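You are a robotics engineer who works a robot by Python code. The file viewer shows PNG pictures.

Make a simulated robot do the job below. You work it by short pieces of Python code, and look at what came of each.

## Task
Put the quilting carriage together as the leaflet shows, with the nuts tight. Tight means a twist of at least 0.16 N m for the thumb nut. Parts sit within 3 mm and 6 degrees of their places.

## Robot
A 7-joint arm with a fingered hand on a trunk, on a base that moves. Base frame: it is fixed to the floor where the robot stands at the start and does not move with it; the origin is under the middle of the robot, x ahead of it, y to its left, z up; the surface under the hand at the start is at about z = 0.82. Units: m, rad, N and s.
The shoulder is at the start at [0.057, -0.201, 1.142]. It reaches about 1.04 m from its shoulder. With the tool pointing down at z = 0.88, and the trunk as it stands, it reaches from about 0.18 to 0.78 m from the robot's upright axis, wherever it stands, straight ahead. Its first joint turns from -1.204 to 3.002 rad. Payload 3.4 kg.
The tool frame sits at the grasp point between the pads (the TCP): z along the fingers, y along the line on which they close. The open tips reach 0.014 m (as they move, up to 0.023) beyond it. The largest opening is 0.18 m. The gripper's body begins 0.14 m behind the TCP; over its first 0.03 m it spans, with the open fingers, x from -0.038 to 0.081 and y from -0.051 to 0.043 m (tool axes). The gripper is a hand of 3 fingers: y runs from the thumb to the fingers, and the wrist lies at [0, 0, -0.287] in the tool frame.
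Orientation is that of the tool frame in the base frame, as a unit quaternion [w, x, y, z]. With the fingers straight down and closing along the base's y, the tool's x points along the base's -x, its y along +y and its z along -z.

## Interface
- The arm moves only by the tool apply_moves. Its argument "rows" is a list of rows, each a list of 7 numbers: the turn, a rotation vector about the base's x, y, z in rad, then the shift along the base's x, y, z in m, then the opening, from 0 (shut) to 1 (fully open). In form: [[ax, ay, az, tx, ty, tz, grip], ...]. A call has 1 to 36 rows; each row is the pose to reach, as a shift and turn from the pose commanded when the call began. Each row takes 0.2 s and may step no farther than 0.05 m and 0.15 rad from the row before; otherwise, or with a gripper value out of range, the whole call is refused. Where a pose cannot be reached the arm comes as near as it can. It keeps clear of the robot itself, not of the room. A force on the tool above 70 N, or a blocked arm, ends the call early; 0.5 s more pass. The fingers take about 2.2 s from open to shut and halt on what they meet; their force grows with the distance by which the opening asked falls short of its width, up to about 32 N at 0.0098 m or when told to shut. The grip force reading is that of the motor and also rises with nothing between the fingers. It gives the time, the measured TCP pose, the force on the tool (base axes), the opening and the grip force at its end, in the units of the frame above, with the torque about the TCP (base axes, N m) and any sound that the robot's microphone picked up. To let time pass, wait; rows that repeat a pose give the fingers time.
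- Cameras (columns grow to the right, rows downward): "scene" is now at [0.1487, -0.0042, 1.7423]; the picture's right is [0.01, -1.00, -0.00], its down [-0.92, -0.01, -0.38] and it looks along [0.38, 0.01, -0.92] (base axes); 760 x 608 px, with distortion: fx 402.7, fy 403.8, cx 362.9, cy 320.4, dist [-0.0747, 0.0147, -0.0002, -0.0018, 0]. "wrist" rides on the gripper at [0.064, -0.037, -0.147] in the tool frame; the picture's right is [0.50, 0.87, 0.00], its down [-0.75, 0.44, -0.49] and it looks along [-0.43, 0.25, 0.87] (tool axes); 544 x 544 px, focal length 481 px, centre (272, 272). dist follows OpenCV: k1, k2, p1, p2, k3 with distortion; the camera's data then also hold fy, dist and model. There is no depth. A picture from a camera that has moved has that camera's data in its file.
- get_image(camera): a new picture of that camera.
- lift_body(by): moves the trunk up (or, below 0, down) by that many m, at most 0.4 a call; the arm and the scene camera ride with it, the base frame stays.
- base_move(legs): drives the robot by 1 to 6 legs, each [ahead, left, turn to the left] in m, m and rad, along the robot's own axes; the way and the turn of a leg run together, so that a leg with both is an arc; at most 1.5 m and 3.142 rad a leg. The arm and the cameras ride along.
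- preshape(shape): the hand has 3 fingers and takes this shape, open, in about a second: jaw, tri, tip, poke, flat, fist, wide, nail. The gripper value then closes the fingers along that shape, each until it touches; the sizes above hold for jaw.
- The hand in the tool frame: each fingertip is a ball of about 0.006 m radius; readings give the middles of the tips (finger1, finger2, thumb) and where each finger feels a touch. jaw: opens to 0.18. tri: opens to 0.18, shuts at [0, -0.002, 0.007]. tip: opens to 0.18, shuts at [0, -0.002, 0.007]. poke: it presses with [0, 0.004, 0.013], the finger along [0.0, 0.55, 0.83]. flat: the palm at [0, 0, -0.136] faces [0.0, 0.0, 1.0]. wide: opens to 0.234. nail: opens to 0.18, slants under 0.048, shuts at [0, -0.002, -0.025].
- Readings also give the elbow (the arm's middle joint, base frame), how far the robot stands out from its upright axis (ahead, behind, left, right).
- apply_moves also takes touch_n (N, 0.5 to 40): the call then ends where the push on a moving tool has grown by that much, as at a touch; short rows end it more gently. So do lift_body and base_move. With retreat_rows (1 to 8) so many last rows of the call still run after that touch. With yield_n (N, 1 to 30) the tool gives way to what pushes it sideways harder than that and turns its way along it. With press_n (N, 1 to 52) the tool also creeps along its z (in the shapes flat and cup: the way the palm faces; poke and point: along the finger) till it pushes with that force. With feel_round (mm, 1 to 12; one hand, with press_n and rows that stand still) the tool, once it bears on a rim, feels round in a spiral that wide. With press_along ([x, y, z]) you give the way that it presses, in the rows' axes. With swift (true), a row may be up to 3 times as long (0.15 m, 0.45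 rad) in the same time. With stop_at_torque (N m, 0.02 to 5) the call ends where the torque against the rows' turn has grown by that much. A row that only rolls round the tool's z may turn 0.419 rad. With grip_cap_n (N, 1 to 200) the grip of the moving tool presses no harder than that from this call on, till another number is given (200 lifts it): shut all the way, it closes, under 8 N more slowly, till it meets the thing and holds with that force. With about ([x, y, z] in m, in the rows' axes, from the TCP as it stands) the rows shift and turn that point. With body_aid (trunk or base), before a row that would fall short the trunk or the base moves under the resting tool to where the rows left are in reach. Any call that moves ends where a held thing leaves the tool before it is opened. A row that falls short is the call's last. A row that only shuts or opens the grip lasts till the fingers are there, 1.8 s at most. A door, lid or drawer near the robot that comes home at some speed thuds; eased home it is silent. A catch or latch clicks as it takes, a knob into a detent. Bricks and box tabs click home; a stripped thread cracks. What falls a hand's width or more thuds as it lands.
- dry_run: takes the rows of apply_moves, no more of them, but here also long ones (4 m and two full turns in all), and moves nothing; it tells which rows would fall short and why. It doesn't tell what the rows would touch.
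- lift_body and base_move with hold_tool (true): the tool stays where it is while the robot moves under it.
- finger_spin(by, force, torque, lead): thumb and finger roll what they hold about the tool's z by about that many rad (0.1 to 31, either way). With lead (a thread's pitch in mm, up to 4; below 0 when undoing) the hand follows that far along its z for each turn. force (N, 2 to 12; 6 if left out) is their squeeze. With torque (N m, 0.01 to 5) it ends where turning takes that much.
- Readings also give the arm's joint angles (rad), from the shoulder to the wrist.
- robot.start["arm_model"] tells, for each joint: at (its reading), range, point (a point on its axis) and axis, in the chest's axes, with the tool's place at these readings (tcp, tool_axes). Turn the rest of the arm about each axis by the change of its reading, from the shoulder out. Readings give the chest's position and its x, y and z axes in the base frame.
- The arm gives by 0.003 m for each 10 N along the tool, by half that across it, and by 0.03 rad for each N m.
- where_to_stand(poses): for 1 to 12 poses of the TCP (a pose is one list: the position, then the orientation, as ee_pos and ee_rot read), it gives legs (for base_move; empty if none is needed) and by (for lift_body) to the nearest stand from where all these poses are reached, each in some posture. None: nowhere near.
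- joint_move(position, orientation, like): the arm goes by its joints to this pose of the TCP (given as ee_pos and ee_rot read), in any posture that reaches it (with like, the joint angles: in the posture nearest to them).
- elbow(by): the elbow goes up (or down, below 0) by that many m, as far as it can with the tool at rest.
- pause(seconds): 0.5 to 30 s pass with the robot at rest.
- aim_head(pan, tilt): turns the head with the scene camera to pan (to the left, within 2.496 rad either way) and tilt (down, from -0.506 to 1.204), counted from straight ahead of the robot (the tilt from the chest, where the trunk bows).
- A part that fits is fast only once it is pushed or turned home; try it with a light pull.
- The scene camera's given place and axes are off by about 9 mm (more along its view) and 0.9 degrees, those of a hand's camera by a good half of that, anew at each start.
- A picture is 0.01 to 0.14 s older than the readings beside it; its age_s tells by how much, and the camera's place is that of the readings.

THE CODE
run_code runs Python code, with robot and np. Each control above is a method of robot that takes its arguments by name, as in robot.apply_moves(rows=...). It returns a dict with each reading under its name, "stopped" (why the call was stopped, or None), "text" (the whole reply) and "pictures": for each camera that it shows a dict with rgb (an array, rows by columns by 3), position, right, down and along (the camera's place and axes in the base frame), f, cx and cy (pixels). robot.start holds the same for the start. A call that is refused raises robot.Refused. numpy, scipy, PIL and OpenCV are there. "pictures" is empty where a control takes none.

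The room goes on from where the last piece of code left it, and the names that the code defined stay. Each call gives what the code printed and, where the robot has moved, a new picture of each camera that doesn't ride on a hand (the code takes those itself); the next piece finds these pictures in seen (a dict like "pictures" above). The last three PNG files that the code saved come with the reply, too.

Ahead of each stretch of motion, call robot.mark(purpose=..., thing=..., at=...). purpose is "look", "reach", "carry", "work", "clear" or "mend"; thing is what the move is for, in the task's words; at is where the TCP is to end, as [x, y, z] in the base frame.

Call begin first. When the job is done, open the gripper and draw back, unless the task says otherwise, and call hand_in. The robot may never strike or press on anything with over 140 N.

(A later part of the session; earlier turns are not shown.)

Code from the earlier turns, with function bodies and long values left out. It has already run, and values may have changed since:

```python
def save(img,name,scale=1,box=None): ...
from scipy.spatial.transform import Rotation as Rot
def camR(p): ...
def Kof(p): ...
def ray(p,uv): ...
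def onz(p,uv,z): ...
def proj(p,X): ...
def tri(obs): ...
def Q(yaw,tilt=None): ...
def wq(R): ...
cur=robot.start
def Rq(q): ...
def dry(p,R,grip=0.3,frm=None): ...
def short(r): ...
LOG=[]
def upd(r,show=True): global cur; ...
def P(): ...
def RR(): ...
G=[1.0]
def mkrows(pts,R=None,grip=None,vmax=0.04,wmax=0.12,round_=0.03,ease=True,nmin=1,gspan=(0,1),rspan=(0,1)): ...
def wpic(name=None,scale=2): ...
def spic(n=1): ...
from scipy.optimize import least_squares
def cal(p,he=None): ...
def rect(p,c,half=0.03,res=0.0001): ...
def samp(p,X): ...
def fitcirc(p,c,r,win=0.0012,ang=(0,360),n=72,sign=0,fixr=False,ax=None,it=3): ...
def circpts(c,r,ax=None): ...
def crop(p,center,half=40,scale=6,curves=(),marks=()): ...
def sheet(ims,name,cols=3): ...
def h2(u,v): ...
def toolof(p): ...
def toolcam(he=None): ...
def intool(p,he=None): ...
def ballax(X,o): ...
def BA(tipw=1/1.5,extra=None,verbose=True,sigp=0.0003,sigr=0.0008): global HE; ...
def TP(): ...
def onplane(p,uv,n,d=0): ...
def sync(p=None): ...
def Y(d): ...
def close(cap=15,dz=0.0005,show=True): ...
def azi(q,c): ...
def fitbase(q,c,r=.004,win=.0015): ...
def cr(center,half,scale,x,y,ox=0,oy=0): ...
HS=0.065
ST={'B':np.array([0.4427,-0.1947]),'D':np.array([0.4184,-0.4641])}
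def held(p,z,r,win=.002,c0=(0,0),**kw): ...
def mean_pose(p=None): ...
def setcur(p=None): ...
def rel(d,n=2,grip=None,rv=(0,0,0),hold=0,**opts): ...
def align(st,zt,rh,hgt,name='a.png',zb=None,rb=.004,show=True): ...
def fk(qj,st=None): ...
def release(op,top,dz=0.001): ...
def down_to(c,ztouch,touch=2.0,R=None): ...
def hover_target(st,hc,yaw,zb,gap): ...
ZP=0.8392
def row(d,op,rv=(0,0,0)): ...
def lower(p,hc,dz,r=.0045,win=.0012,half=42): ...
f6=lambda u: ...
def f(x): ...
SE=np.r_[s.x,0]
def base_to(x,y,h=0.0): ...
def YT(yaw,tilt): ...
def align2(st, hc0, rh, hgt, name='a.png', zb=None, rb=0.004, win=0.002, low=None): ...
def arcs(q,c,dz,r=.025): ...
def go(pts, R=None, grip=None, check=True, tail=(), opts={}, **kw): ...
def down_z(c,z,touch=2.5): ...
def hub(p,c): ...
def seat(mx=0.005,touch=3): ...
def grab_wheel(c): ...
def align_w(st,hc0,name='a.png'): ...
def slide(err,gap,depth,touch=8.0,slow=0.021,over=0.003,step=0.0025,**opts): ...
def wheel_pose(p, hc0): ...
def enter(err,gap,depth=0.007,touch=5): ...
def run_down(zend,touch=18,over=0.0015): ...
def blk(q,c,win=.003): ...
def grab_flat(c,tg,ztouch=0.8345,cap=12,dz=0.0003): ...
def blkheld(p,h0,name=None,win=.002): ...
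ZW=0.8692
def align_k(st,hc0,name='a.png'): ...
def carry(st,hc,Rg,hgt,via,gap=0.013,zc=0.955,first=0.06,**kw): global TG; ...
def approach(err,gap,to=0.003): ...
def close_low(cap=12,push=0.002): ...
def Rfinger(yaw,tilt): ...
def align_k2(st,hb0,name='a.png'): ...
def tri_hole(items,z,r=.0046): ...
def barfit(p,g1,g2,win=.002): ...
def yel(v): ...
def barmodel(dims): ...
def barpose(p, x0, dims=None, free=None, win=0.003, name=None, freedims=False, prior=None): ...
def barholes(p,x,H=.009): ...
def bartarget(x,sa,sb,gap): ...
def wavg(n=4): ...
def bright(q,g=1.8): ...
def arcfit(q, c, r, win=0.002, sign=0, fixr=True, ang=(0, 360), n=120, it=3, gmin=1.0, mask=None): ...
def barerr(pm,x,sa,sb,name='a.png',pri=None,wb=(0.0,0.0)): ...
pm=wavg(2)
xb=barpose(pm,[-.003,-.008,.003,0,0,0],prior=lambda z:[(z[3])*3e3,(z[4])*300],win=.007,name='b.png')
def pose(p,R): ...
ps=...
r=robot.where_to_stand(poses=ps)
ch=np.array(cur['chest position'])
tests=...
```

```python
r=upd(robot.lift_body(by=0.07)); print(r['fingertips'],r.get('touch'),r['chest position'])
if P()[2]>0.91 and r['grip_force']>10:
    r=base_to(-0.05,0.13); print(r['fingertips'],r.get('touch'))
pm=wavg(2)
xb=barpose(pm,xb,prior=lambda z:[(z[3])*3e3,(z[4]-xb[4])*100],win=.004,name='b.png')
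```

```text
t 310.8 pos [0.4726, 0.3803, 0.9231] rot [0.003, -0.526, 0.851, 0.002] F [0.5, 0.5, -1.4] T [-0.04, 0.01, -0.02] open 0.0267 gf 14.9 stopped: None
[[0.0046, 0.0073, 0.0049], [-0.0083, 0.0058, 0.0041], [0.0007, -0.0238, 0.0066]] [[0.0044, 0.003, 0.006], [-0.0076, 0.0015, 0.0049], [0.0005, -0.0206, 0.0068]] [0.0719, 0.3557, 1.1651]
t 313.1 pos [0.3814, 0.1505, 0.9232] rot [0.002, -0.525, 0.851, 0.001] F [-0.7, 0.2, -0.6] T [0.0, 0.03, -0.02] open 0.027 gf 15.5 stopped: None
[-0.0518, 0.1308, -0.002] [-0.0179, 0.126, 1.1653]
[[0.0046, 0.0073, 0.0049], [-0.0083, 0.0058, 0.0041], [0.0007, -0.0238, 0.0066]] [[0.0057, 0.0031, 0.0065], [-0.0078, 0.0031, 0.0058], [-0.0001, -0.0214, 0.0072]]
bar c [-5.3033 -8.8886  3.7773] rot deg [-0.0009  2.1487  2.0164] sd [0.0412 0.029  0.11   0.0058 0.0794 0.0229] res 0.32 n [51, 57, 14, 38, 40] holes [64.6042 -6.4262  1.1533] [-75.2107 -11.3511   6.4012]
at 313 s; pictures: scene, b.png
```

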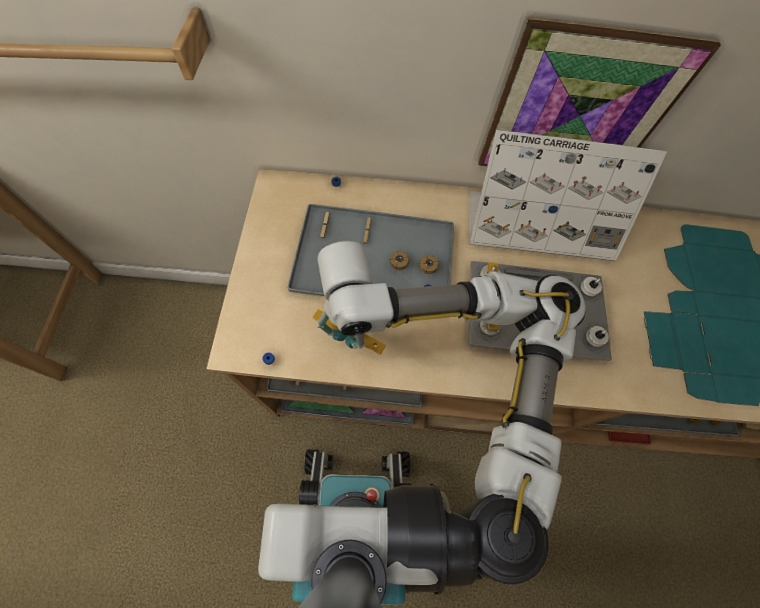

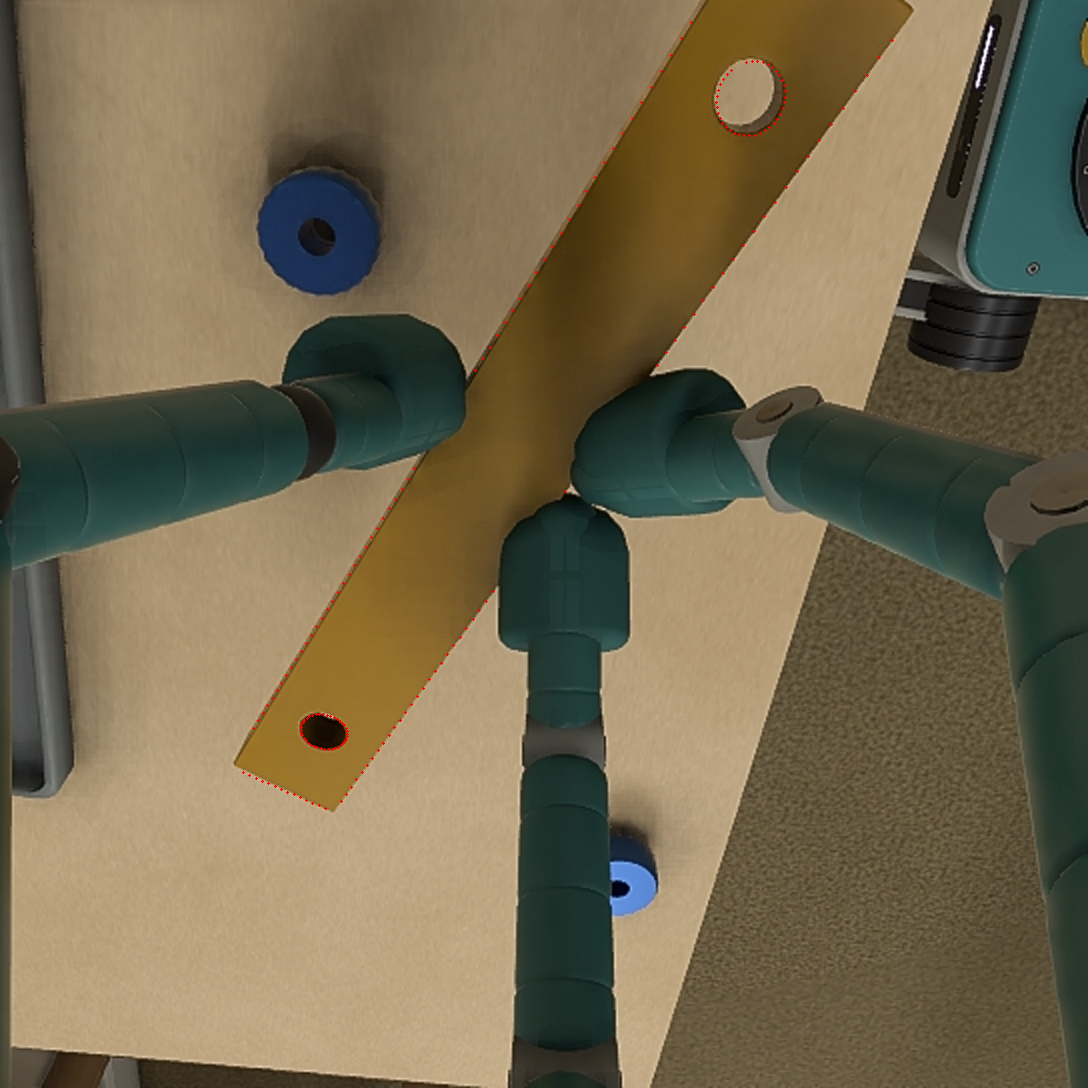

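```python
pnu1=pm
def bartarget(x,sa,sb,gap,pitch=0.0):
    d=ST[sa]-ST[sb]; az=np.degrees(np.arctan2(d[1],d[0])); psi=(az-180+np.degrees(x[5])+180)%360-180
    Rg=Y(psi)*Rot.from_rotvec([0,-np.radians(pitch),0]); c=np.r_[(ST[sa]+ST[sb])/2,ZP+HS+gap+.009]
    return c-Rg.apply(x[:3]),Rg,psi
TG,Rg,psi=bartarget(xb,'D','C',0.014,1.5); print(TG,psi)
setcur(); p0=P()
pts=[(0.44,0.02,0.955),(0.485,-0.2,0.962),np.r_[TG[:2],0.955],TG]
r=go(pts,Rg,round_=0.04,vmax=0.045,tail=(0.005,0.003),rspan=(0.0,0.85))
print(r['fingertips'],r.get('touch'))
pm=wavg(); save(pm['rgb'],'w.png',2)
xb,sh,ang,gaps=barerr(pm,xb,'D','C',pri=lambda z:[(z[3])*3e3,(z[4]-xb[4])*100])
```

```text
[ 0.483  -0.4614  0.9308] -3.26687171046612
t 318.2 pos [0.4824, -0.4616, 0.9317] rot [0.011, 0.026, 1.0, -0.001] F [0.0, -0.4, -0.8] T [-0.02, 0.0, 0.03] open 0.027 gf 15.4 stopped: None
   off target mm [-0.565  -0.2319  0.8628]
[[0.0046, 0.0073, 0.0049], [-0.0088, 0.0057, 0.0055], [0.0007, -0.0238, 0.0066]] [[0.0055, 0.0024, 0.0054], [-0.0083, 0.003, 0.0059], [0.0004, -0.0213, 0.0065]]
bar c [-5.5416 -9.3628  2.2311] rot deg [-0.001   3.9753  1.924 ] sd [0.0225 0.0413 0.1542 0.0058 0.1073 0.0297] res 0.33 n [50, 56, 14, 40, 40] holes [64.2506 -7.0146 -2.6208] [-75.3338 -11.711    7.083 ] 
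tip (array([ 0.4183, -0.4631,  0.9042]), 0.0031, 0.05, 40) (array([ 0.4182, -0.4631,  0.9032]), 0.004, 0.16, 35) wheel (array([ 0.557 , -0.4747,  0.8692]), 0.02485, 0.14, 43)
e1 [-0.1895  1.5193] e2 [-0.4108  1.0805] (wheel-map [-0.7284  1.3021] ) turn deg -0.18677950906803678 shift [-0.2688  1.3152] gaps [19.5637 13.2289]
at 318 s; pictures: scene, w.png, a.png
```

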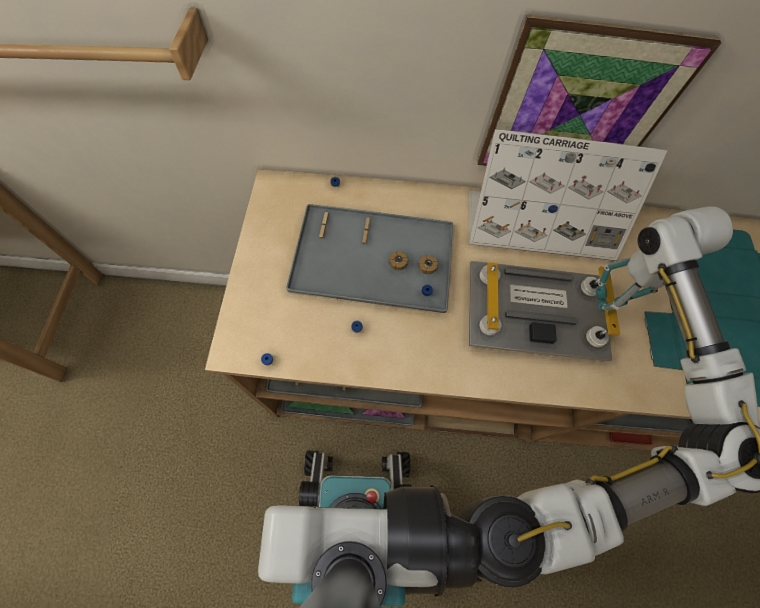

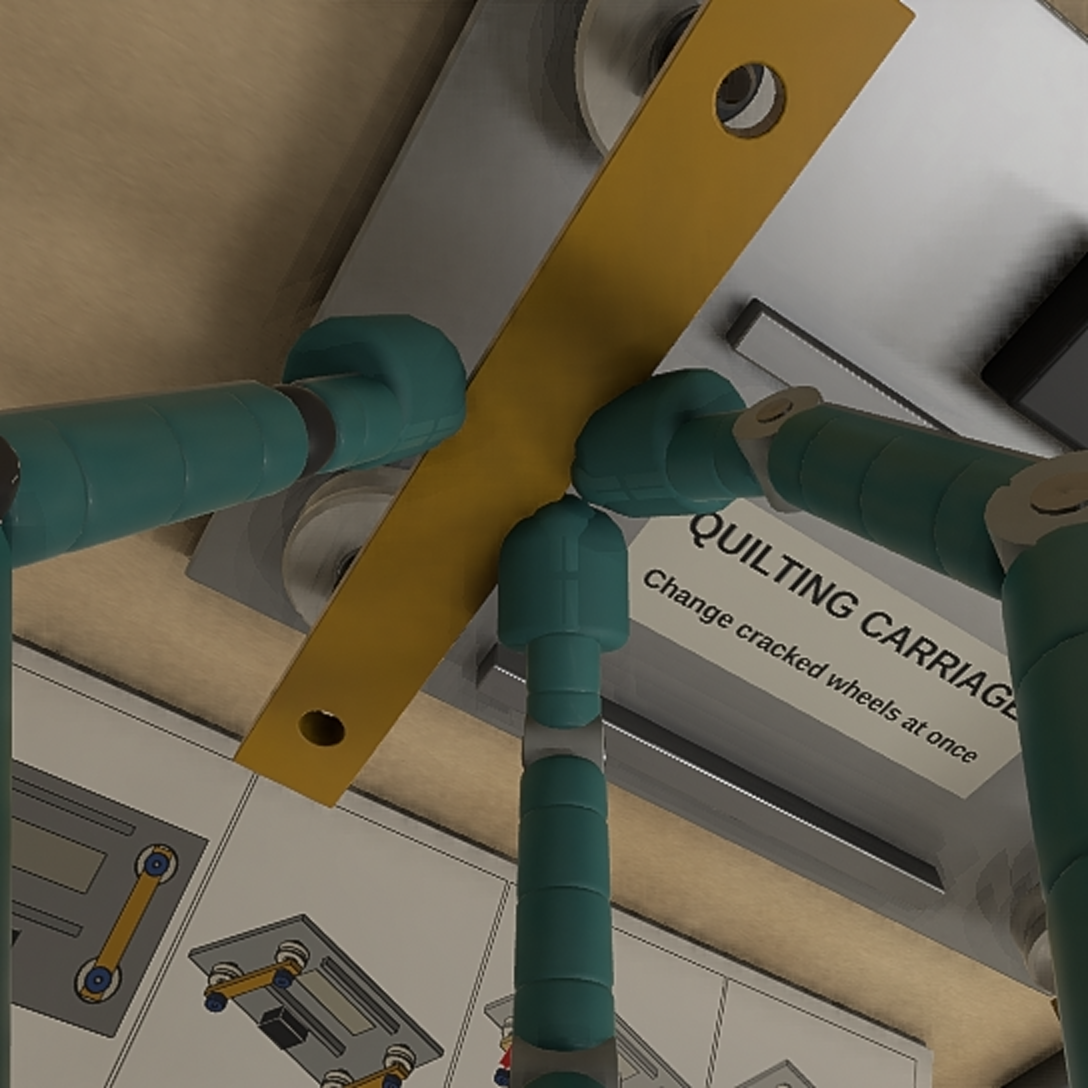

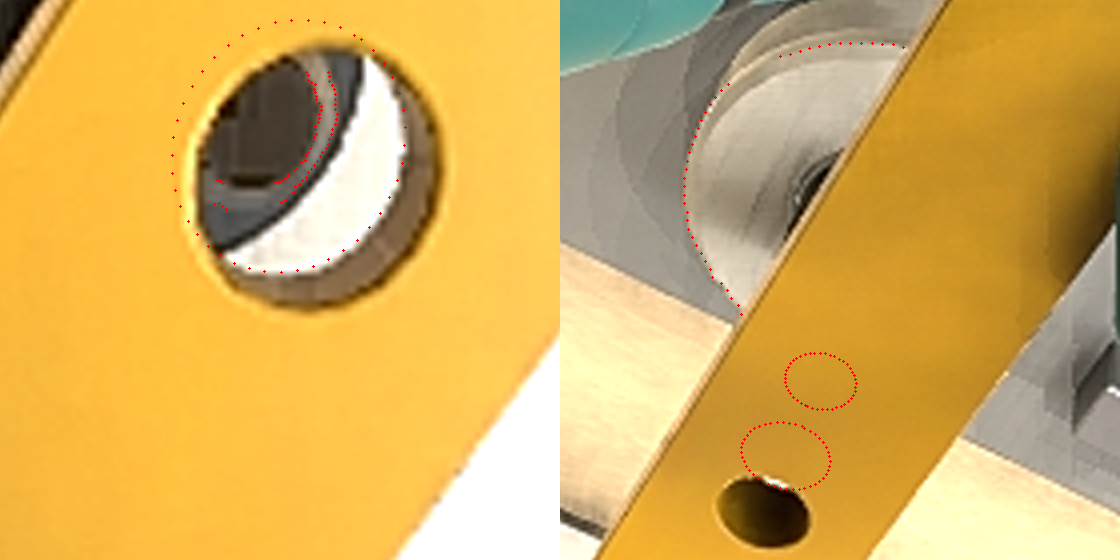

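```python
t,R=toolof(pm); R0=Rot.from_matrix(R); Rp=R0*Rot.from_rotvec([0,-np.radians(1.8),0]); cbt=xb[:3]+[0.0006,0,.009]
rv=(Rot.from_rotvec([0,0,ang])*Rp*R0.inv()).as_rotvec()
off=mean_pose()[:2]-TG[:2]; e=sh+0.6*off-(Rp.apply(cbt)-R0.apply(cbt))[:2]; dz=np.mean(gaps)-0.0055; print(off,e,dz,rv)
r=upd(robot.apply_moves(rows=[[*map(float,rv*min(1,f*1.6)),float(e[0]),float(e[1]),-float(dz*f),0.0] for f in (0.35,0.65,0.87,1.0)],touch_n=4))
pm=wavg(); xb,sh,ang,gaps=barerr(pm,xb,'D','C',pri=lambda z:[(z[3])*3e3,(z[4]-xb[4])*100]); save(pm['rgb'],'w.png',2)
```

```text
[-0.0001  0.0001] [-0.0007  0.0014] 0.010896274130968059 [-0.0016 -0.0314 -0.0032]
t 319.4 pos [0.4824, -0.4606, 0.9206] rot [0.028, 0.028, 0.999, 0.001] F [0.1, -0.3, -1.4] T [-0.02, 0.04, 0.0] open 0.027 gf 15.5 stopped: None
bar c [-5.5679 -8.8465  4.1641] rot deg [-0.0012  2.5779  2.3293] sd [0.0352 0.0263 0.1096 0.0059 0.0796 0.0227] res 0.32 n [50, 57, 14, 40, 40] holes [64.3035 -6.0026  1.0165] [-75.4392 -11.6905   7.3118] 
tip (array([ 0.4184, -0.4633,  0.9044]), 0.0031, 0.3, 44) (array([ 0.419 , -0.4636,  0.9034]), 0.004, 0.37, 36) wheel (array([ 0.5565, -0.4762,  0.8694]), 0.02485, 0.13, 42)
e1 [-0.4228 -0.8691] e2 [-1.1042  0.0905] (wheel-map [-1.733   0.2138] ) turn deg 0.36345340132597453 shift [-0.8215 -0.4234] gaps [2.9702 4.4585]
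at 319 s; pictures: scene, a.png, w.png
```

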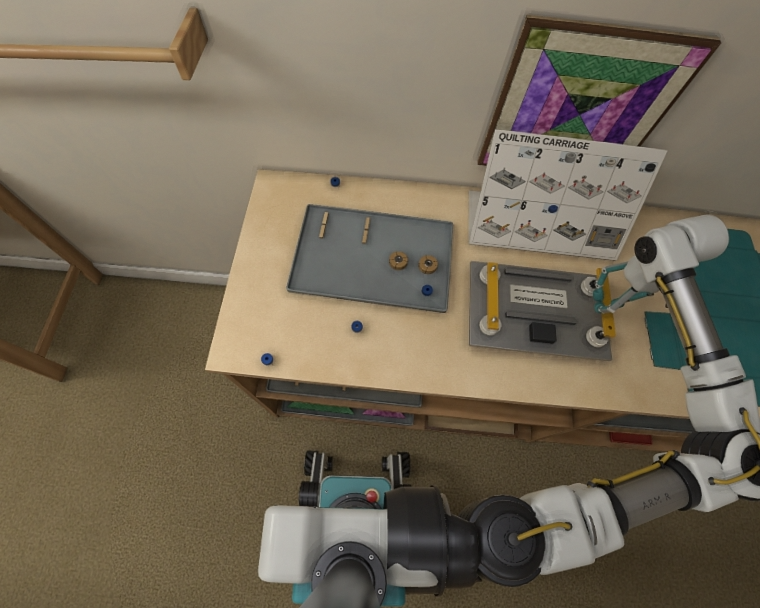

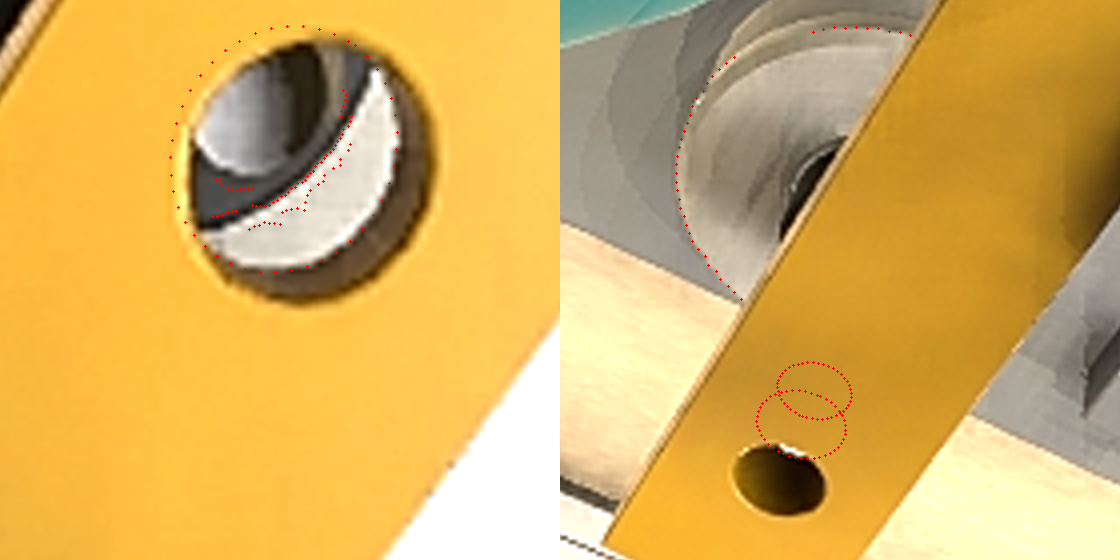

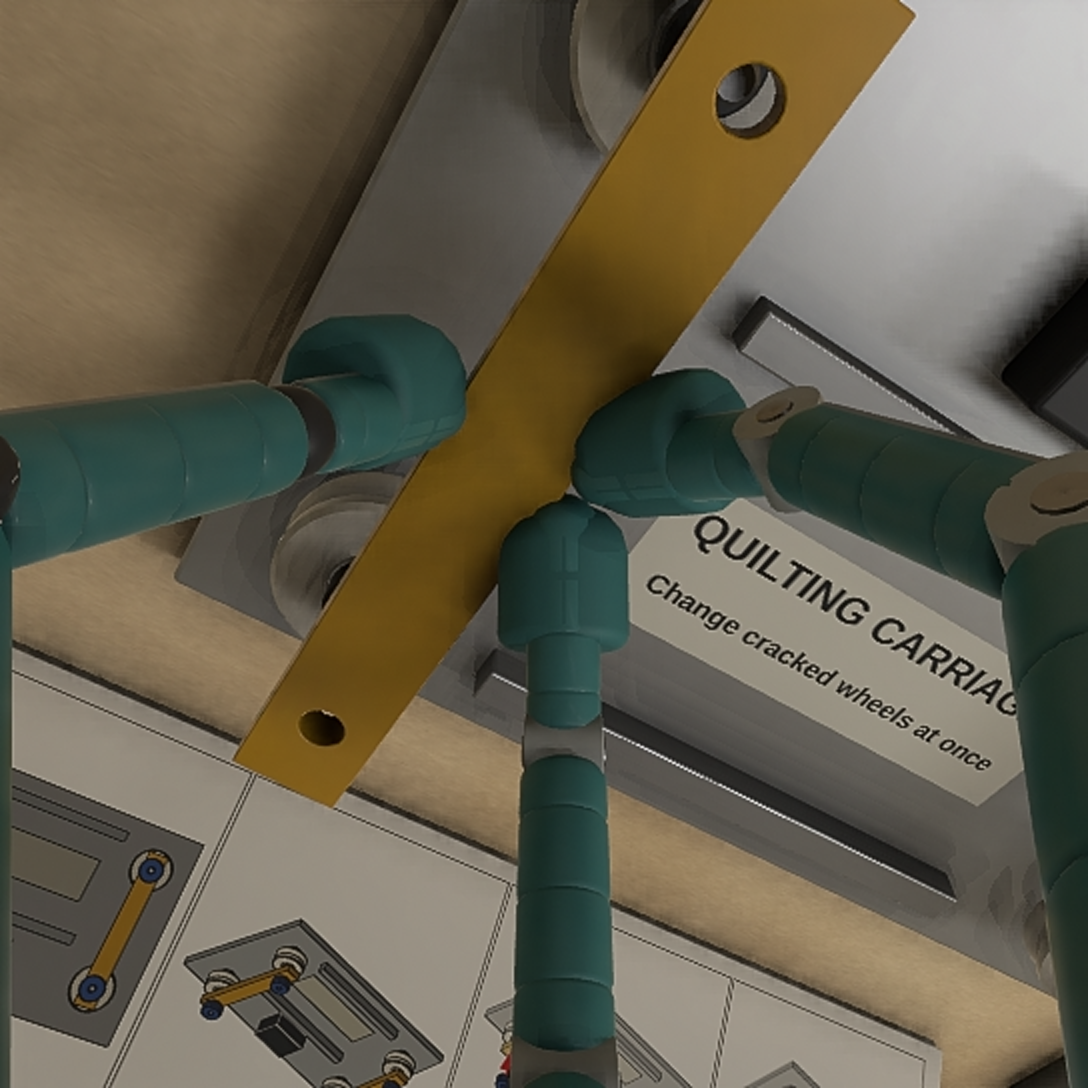

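```python
pri=lambda z:[(z[3])*3e3,(z[2]-.0037)*3e4]
xb=barpose(pm,xb,prior=pri,win=.0015)
q=cal(pm); t,R=toolof(pm); dz=(mean_pose(pm)-t)[2]; tp_,bt_,Rb_=barholes(pm,xb)
# crop centre as used before
x_old=np.r_[np.array([-5.5679,-8.8465,4.1641])*1e-3,np.radians([0,2.5779,2.3293])]
cc=np.round(proj(q,barholes(pm,x_old)[0][0])+[-5,15])
pts=np.array([(197,138),(215,165),(255,177),(295,160),(319,118),(322,72)],float)
uv=(pts-(3.5-.5))/7-40+cc
W3=onz(q,uv,ZP+HS-dz)
s=least_squares(lambda x:np.hypot(W3[:,0]-x[0],W3[:,1]-x[1])-.0031,W3.mean(0)[:2],x_scale=1e-3); print(s.x,s.fun*1e3)
s1=s.x; s2m=s1+ST['C']-ST['D']
print('holes',bt_,'e1',(s1-bt_[0][:2])*1e3,'e2 map',(s2m-bt_[1][:2])*1e3,'gaps',[(b_[2]+dz-ZP-HS)*1e3 for b_ in bt_])
qq=bright(q,2.0); Wc=np.r_[s2m,ZW-dz]
sheet([crop(qq,proj(q,tp_[0])+[-5,0],30,9,[circpts(np.r_[s1,ZP+HS-dz],.0031),circpts(np.r_[s1,ZP+HS-dz-.001],.004),circpts(bt_[0],.00475,Rb_)]),crop(qq,proj(q,Wc)+[-15,-5],45,6,[circpts(Wc,.024),circpts(Wc-[0,0,.001],.025),circpts(Wc+[0,0,.008],.010),circpts(Wc,.01095)])],'a.png',2)
```

```text
bar c [-5.5637 -8.9621  3.7018] rot deg [-0.0013  2.8704  2.2579] sd [0.0313 0.0166 0.0102 0.0059 0.0393 0.018 ] res 0.35 n [49, 57, 14, 40, 40] holes [64.2941 -6.2054  0.1972] [-75.4216 -11.7187   7.2063] 
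[ 0.418  -0.4643] [-0.274  -0.0398  0.0986  0.0989 -0.1393 -0.1896]
holes [array([ 0.419 , -0.4628,  0.9082]), array([ 0.5584, -0.4764,  0.9089])] e1 [-1.0579 -1.4888] e2 map [-0.8957 -0.8105] gaps [np.float64(3.7880889573470022), np.float64(4.5624253989244306)]
at 319 s; pictures: a.png
```

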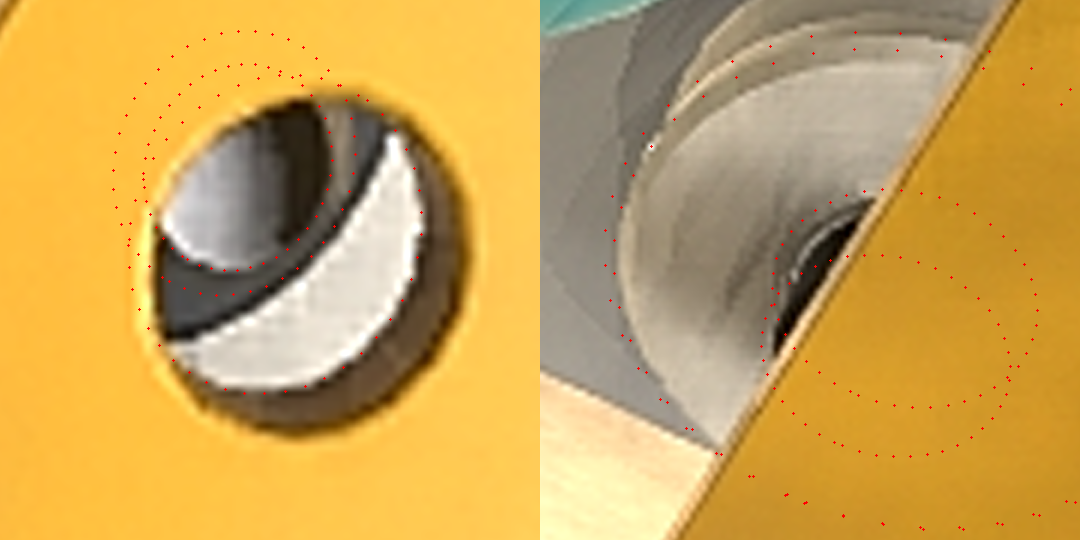

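```python
r=upd(robot.apply_moves(rows=[[0,0,0.008,-0.001,-0.0009,-z,0.0] for z in (0.0005,0.002,0.004,0.006,0.008,0.010)],touch_n=3.5)); print(r['fingertips'],r.get('touch'))
pm=wavg(2); xb2=barpose(pm,xb,prior=pri,win=.002); save(pm['rgb'],'w.png',2)
print(barholes(pm,xb2)[1])
```

```text
t 321.0 pos [0.4807, -0.4615, 0.9105] rot [0.028, 0.029, 0.999, 0.0] F [-0.7, -0.9, -1.2] T [-0.01, 0.03, 0.0] open 0.0271 gf 15.6 stopped: None
[[0.0046, 0.0073, 0.0049], [-0.0088, 0.0057, 0.0055], [0.0007, -0.0238, 0.0066]] [[0.0047, 0.0029, 0.0054], [-0.0088, 0.0033, 0.0052], [-0.0003, -0.0208, 0.0067]]
bar c [-5.5444 -8.9713  3.7019] rot deg [-0.0014  2.9223  1.9136] sd [0.0272 0.0146 0.0102 0.0059 0.0393 0.0175] res 0.31 n [50, 57, 14, 40, 40] holes [64.3255 -6.6348  0.1339] [-75.4144 -11.3077   7.27  ] 
[array([ 0.418 , -0.4631,  0.8978]), array([ 0.5574, -0.4757,  0.8984])]
at 321 s; pictures: scene, w.png
```

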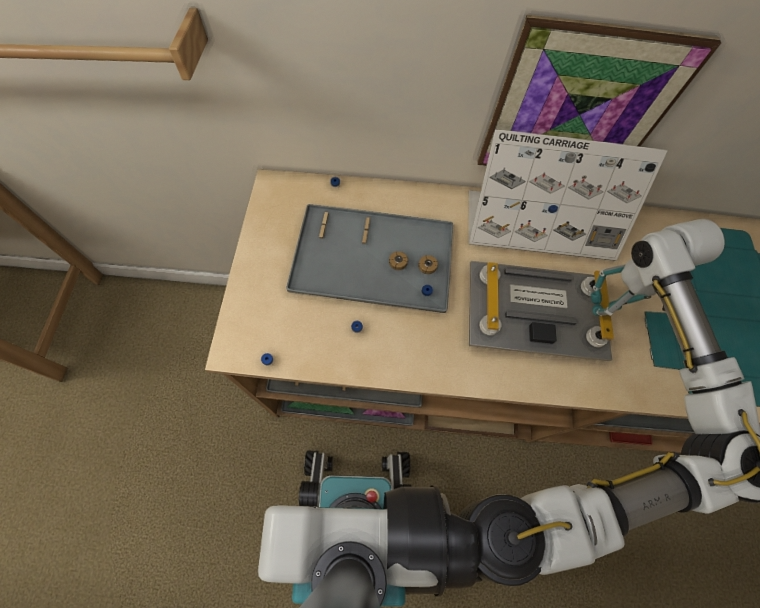

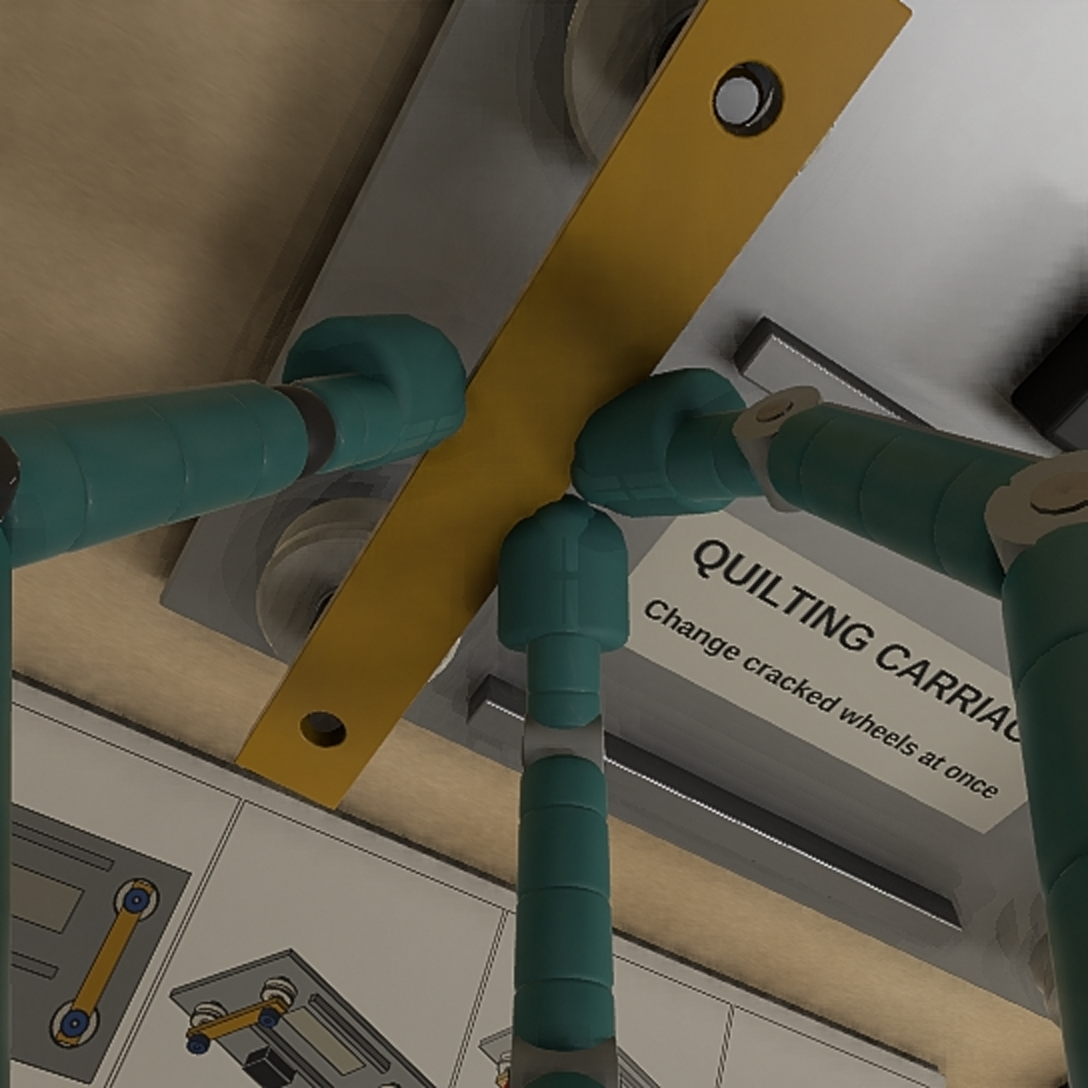

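```python
zs=list(np.arange(0.003,0.0181,0.003))+[0.020,0.0215,0.023]
r=upd(robot.apply_moves(rows=[[0,0,0,0,-0.0003,-float(z),0.0] for z in zs],touch_n=4)); print(r['fingertips'],r.get('touch'))
pm=wavg(2); xb2=barpose(pm,xb2,prior=lambda z:[(z[3])*3e3,(z[2]-.0033)*1e4],win=.002); save(pm['rgb'],'w.png',2)
print(barholes(pm,xb2)[1])
```

```text
t 323.5 pos [0.4819, -0.4615, 0.8903] rot [0.028, 0.029, 0.999, -0.001] F [-0.3, 0.1, 0.7] T [-0.01, 0.01, 0.02] open 0.0274 gf 14.7 stopped: stopped in row 9: the force on the tool changed by as much as was asked; the commanded pose now lies on the row's line, as far along as the tool got
[[0.0046, 0.0073, 0.0049], [-0.0088, 0.0057, 0.0055], [0.0007, -0.0238, 0.0066]] [[0.0052, 0.0024, 0.0061], [-0.01, 0.0034, 0.0063], [-0.0002, -0.0209, 0.0069]]
bar c [-5.8514 -8.6136  4.0766] rot deg [-0.0008  2.6607  2.0467] sd [0.0471 0.0237 0.1078 0.0058 0.0804 0.0214] res 0.24 n [49, 57, 10, 34, 38] holes [64.0285 -6.1146  0.8278] [-75.7313 -11.1126   7.3253] 
[array([ 0.4179, -0.4637,  0.877 ]), array([ 0.5573, -0.4768,  0.8783])]
at 324 s; pictures: scene, w.png
```

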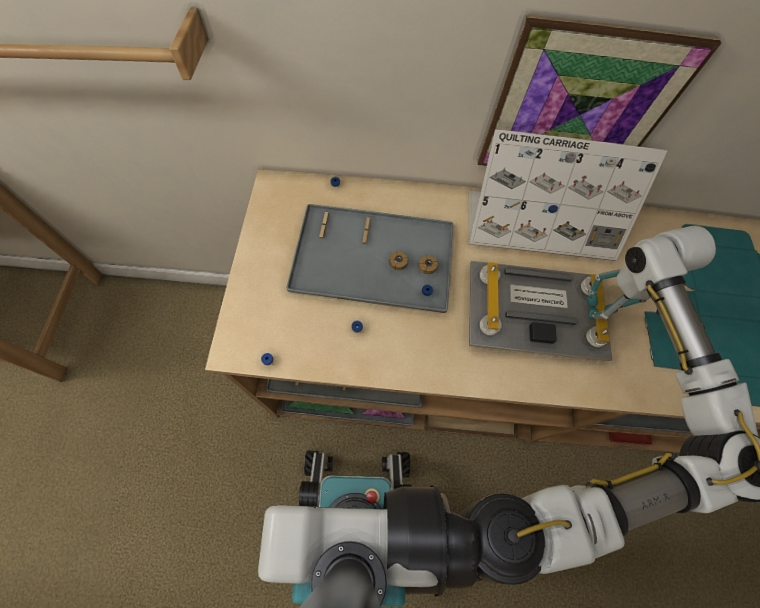

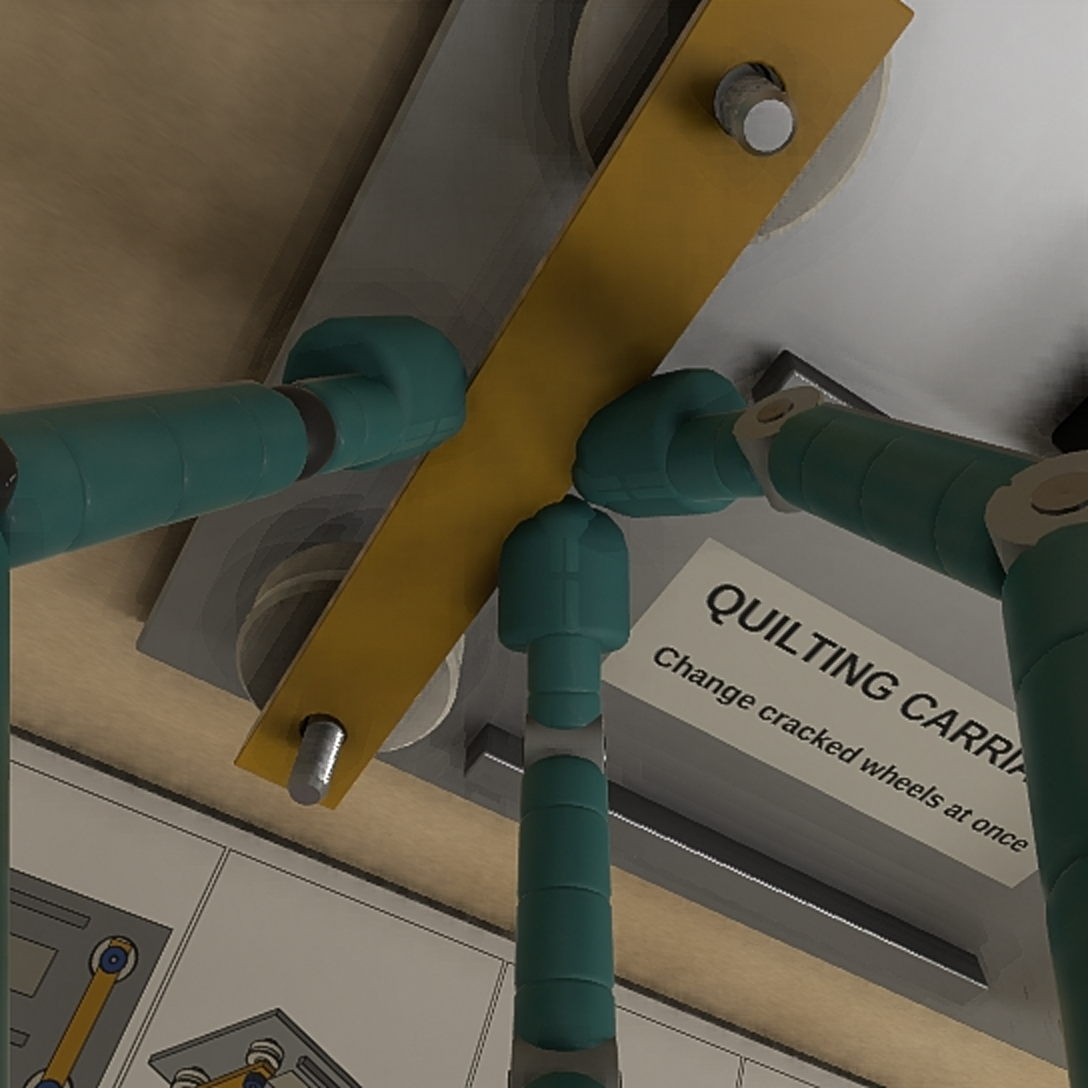

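```python
s=cal(spic(4),SE)
q=cal(pnu1)
c=onz(q,np.array([[318/2,235/2]]),0.837); print(c)
for z in (0.835,0.837,0.839):
    c0=onz(q,np.array([[318/2,235/2]]),z); print(z,fitcirc(q,c0,.0043,win=.001,sign=1),fitcirc(q,c0,.015,win=.0015,ang=(azi(q,c0)+100,azi(q,c0)+260),sign=1))
sheet([crop(bright(q,1.6),(159,112),45,7),crop(s,proj(s,[0.545,-0.046,.84]),45,7)],'a.png',2)
for k in (-20,-24):
    print(k,LOG[k]['t'])
```

```text
[0.4396 0.1338 0.837 ]
0.835 (array([0.4406, 0.1346, 0.835 ]), np.float64(0.004375356222735017), 0.05857113585323945) (array([0.4405, 0.1343, 0.835 ]), np.float64(0.014125792469404545), 0.22742770818958608)
0.837 (array([0.4401, 0.1341, 0.837 ]), np.float64(0.004341304483295433), 0.04977148425028838) (array([0.44  , 0.1338, 0.837 ]), np.float64(0.013999319422624314), 0.17825245041513094)
0.839 (array([0.4397, 0.1337, 0.839 ]), np.float64(0.004298380180934736), 0.06487725630163246) (array([0.4396, 0.1334, 0.839 ]), np.float64(0.013867983651344529), 0.21643369728136846)
-20 303.2
-24 296.7
at 324 s; pictures: a.png
```

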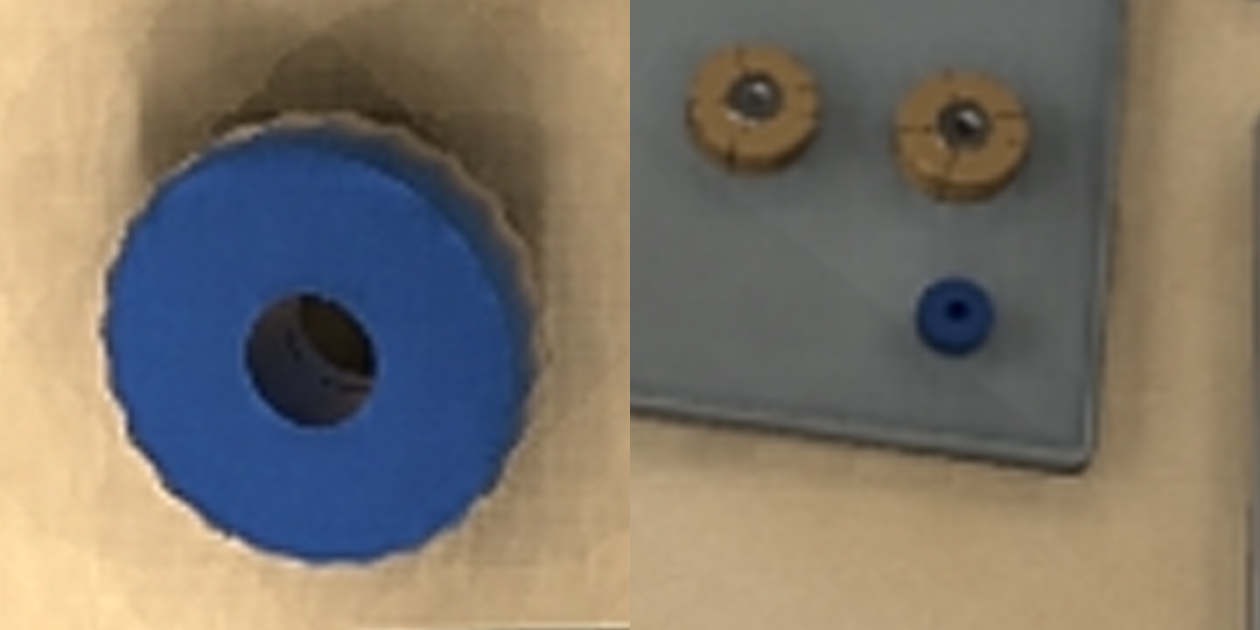

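```python
robot.mark(purpose='clear',thing='yellow bar',at=[0.482,-0.4615,0.94])
r=upd(robot.apply_moves(rows=[[0,0,0,0,0,0,0.046/0.18]]*2)); G[0]=0.046/0.18; print(r['fingertips'],r.get('touch'))
pbar2=wavg(2)
assert not r.get('touch') and r['opening']>0.04
n2=onz(s,np.array([proj(s,[0.545,-0.046,.84])+(np.array([958-630,310])-315)/7]),0.8395); print(n2)
TG=np.array([0.545,-0.046,0.872])
robot.mark(purpose='reach',thing='blue thumb nut',at=[0.545,-0.046,0.8407])
p0=P()
r=go([p0+[0,0,0.055],(0.53,-0.12,0.945),np.r_[TG[:2],0.91],TG],Y(-2),0.041/0.18,round_=0.035,vmax=0.047,rspan=(0.1,0.8),gspan=(0.3,0.8),tail=(0.005,0.003))
pm=wavg(2); save(pm['rgb'],'w.png',2); save(pbar2['rgb'],'b.png',2)
```

```text
t 325.0 pos [0.4807, -0.4623, 0.8898] rot [0.028, 0.028, 0.999, 0.0] F [0.6, -1.4, -0.1] T [0.04, -0.01, -0.01] open 0.0468 gf 0.1 stopped: None
[[0.0256, 0.0149, 0.0083], [-0.0257, 0.0145, 0.0063], [0.0, -0.0292, 0.0065]] None
[ 0.5475 -0.051   0.8395]
t 328.4 pos [0.5452, -0.0446, 0.8742] rot [0.0, 0.017, 1.0, -0.002] F [0.3, -0.5, 0.0] T [0.0, -0.04, 0.01] open 0.04 gf 0.1 stopped: None
   off target mm [0.2 1.4 2.2]
at 328 s; pictures: scene, w.png, b.png
```

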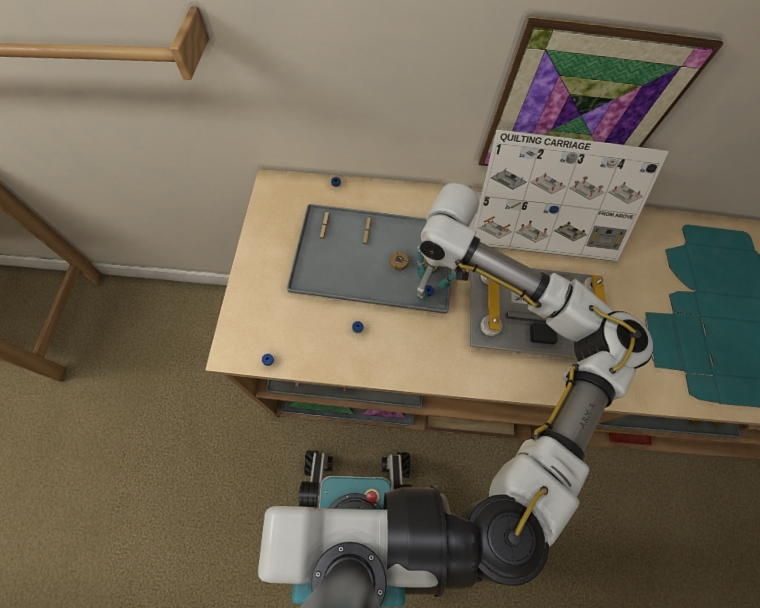

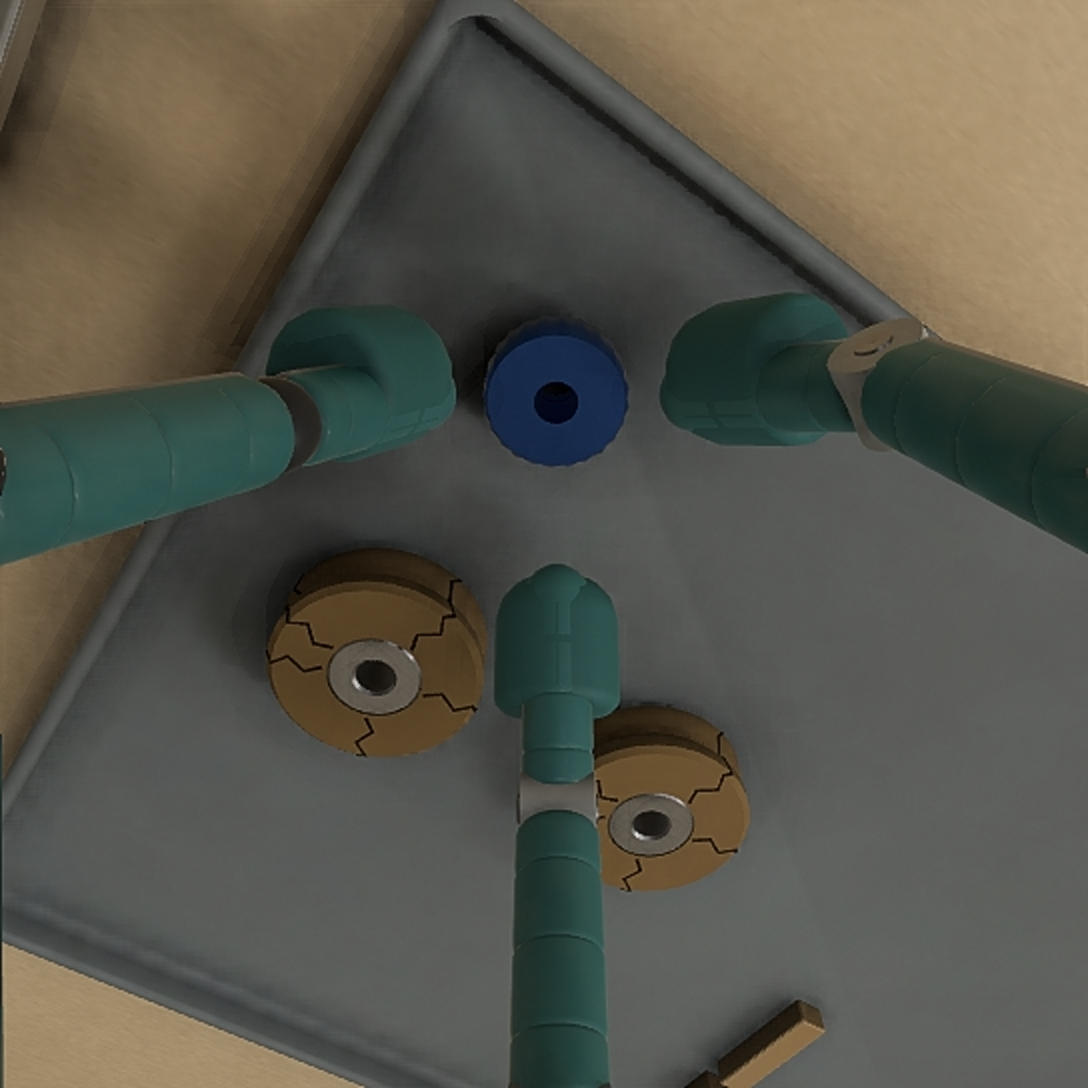

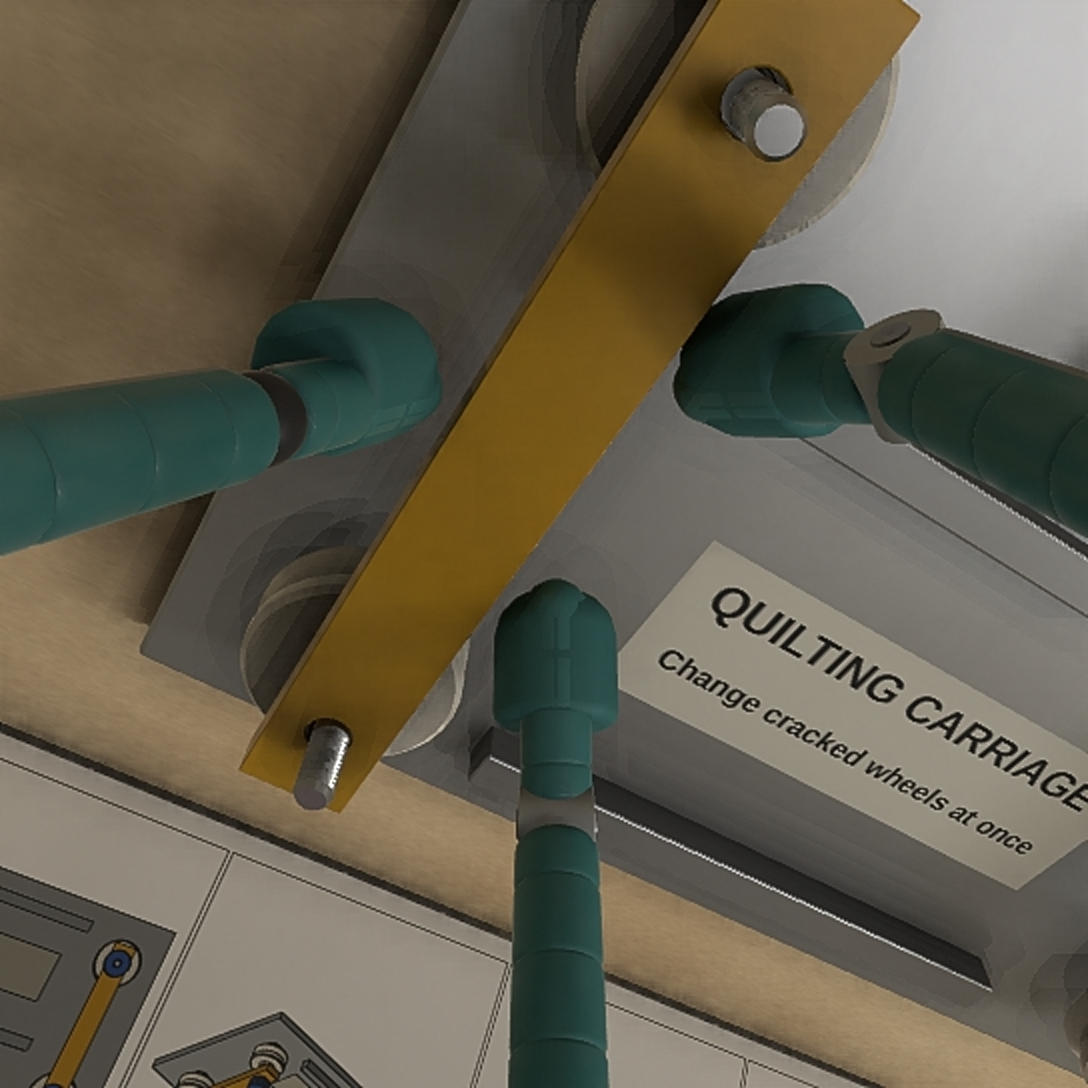

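```python
q=cal(pm); t,R=toolof(pm)
for z in (0.8375,0.8395,0.8415):
    c0=onz(q,np.array([h2(556,402)]),z); c,r_,e=fitcirc(q,c0,.0043,win=.001,sign=1); a_=azi(q,c)
    ct=fitcirc(q,c,.014,win=.0012,ang=(a_-50,a_+50),sign=-1,fixr=False,it=1)
    print(z,c,r_,e,R.T@(c-t)*1e3)
c=fitcirc(q,onz(q,np.array([h2(556,402)]),.8395),.0043,win=.001,sign=1)[0]
qq=bright(q,2.2)
sheet([crop(qq,proj(q,c)+[0,-5],45,7,[circpts(c,.014),circpts(c-[0,0,.014],.0145)]),crop(qq,proj(q,c)+[0,-5],45,7)],'a.png',2)
for uv in ((560,105),(700,205),(815,290),(330,240),(255,390),(420,552)): print(uv,np.linalg.norm(onz(q,np.array([h2(*uv)]),.83)[:2]-c[:2]))
```

```text
0.8375 [ 0.5439 -0.0451  0.8375] 0.004440406655353704 0.04882077915612118 [ 0.8041 -0.5112 35.7431]
0.8395 [ 0.5433 -0.0454  0.8395] 0.004392874561257021 0.04889992399393546 [ 1.46   -0.9105 33.7437]
0.8415 [ 0.5426 -0.0458  0.8415] 0.004338666775404251 0.05080629986022153 [ 2.1097 -1.2989 31.7443]
(560, 105) 0.053169290395871975
(700, 205) 0.045002991513148516
(815, 290) 0.054719176861429034
(330, 240) 0.05258880352603696
(255, 390) 0.06255765679825123
(420, 552) 0.05015023828055413
at 328 s; pictures: a.png
```

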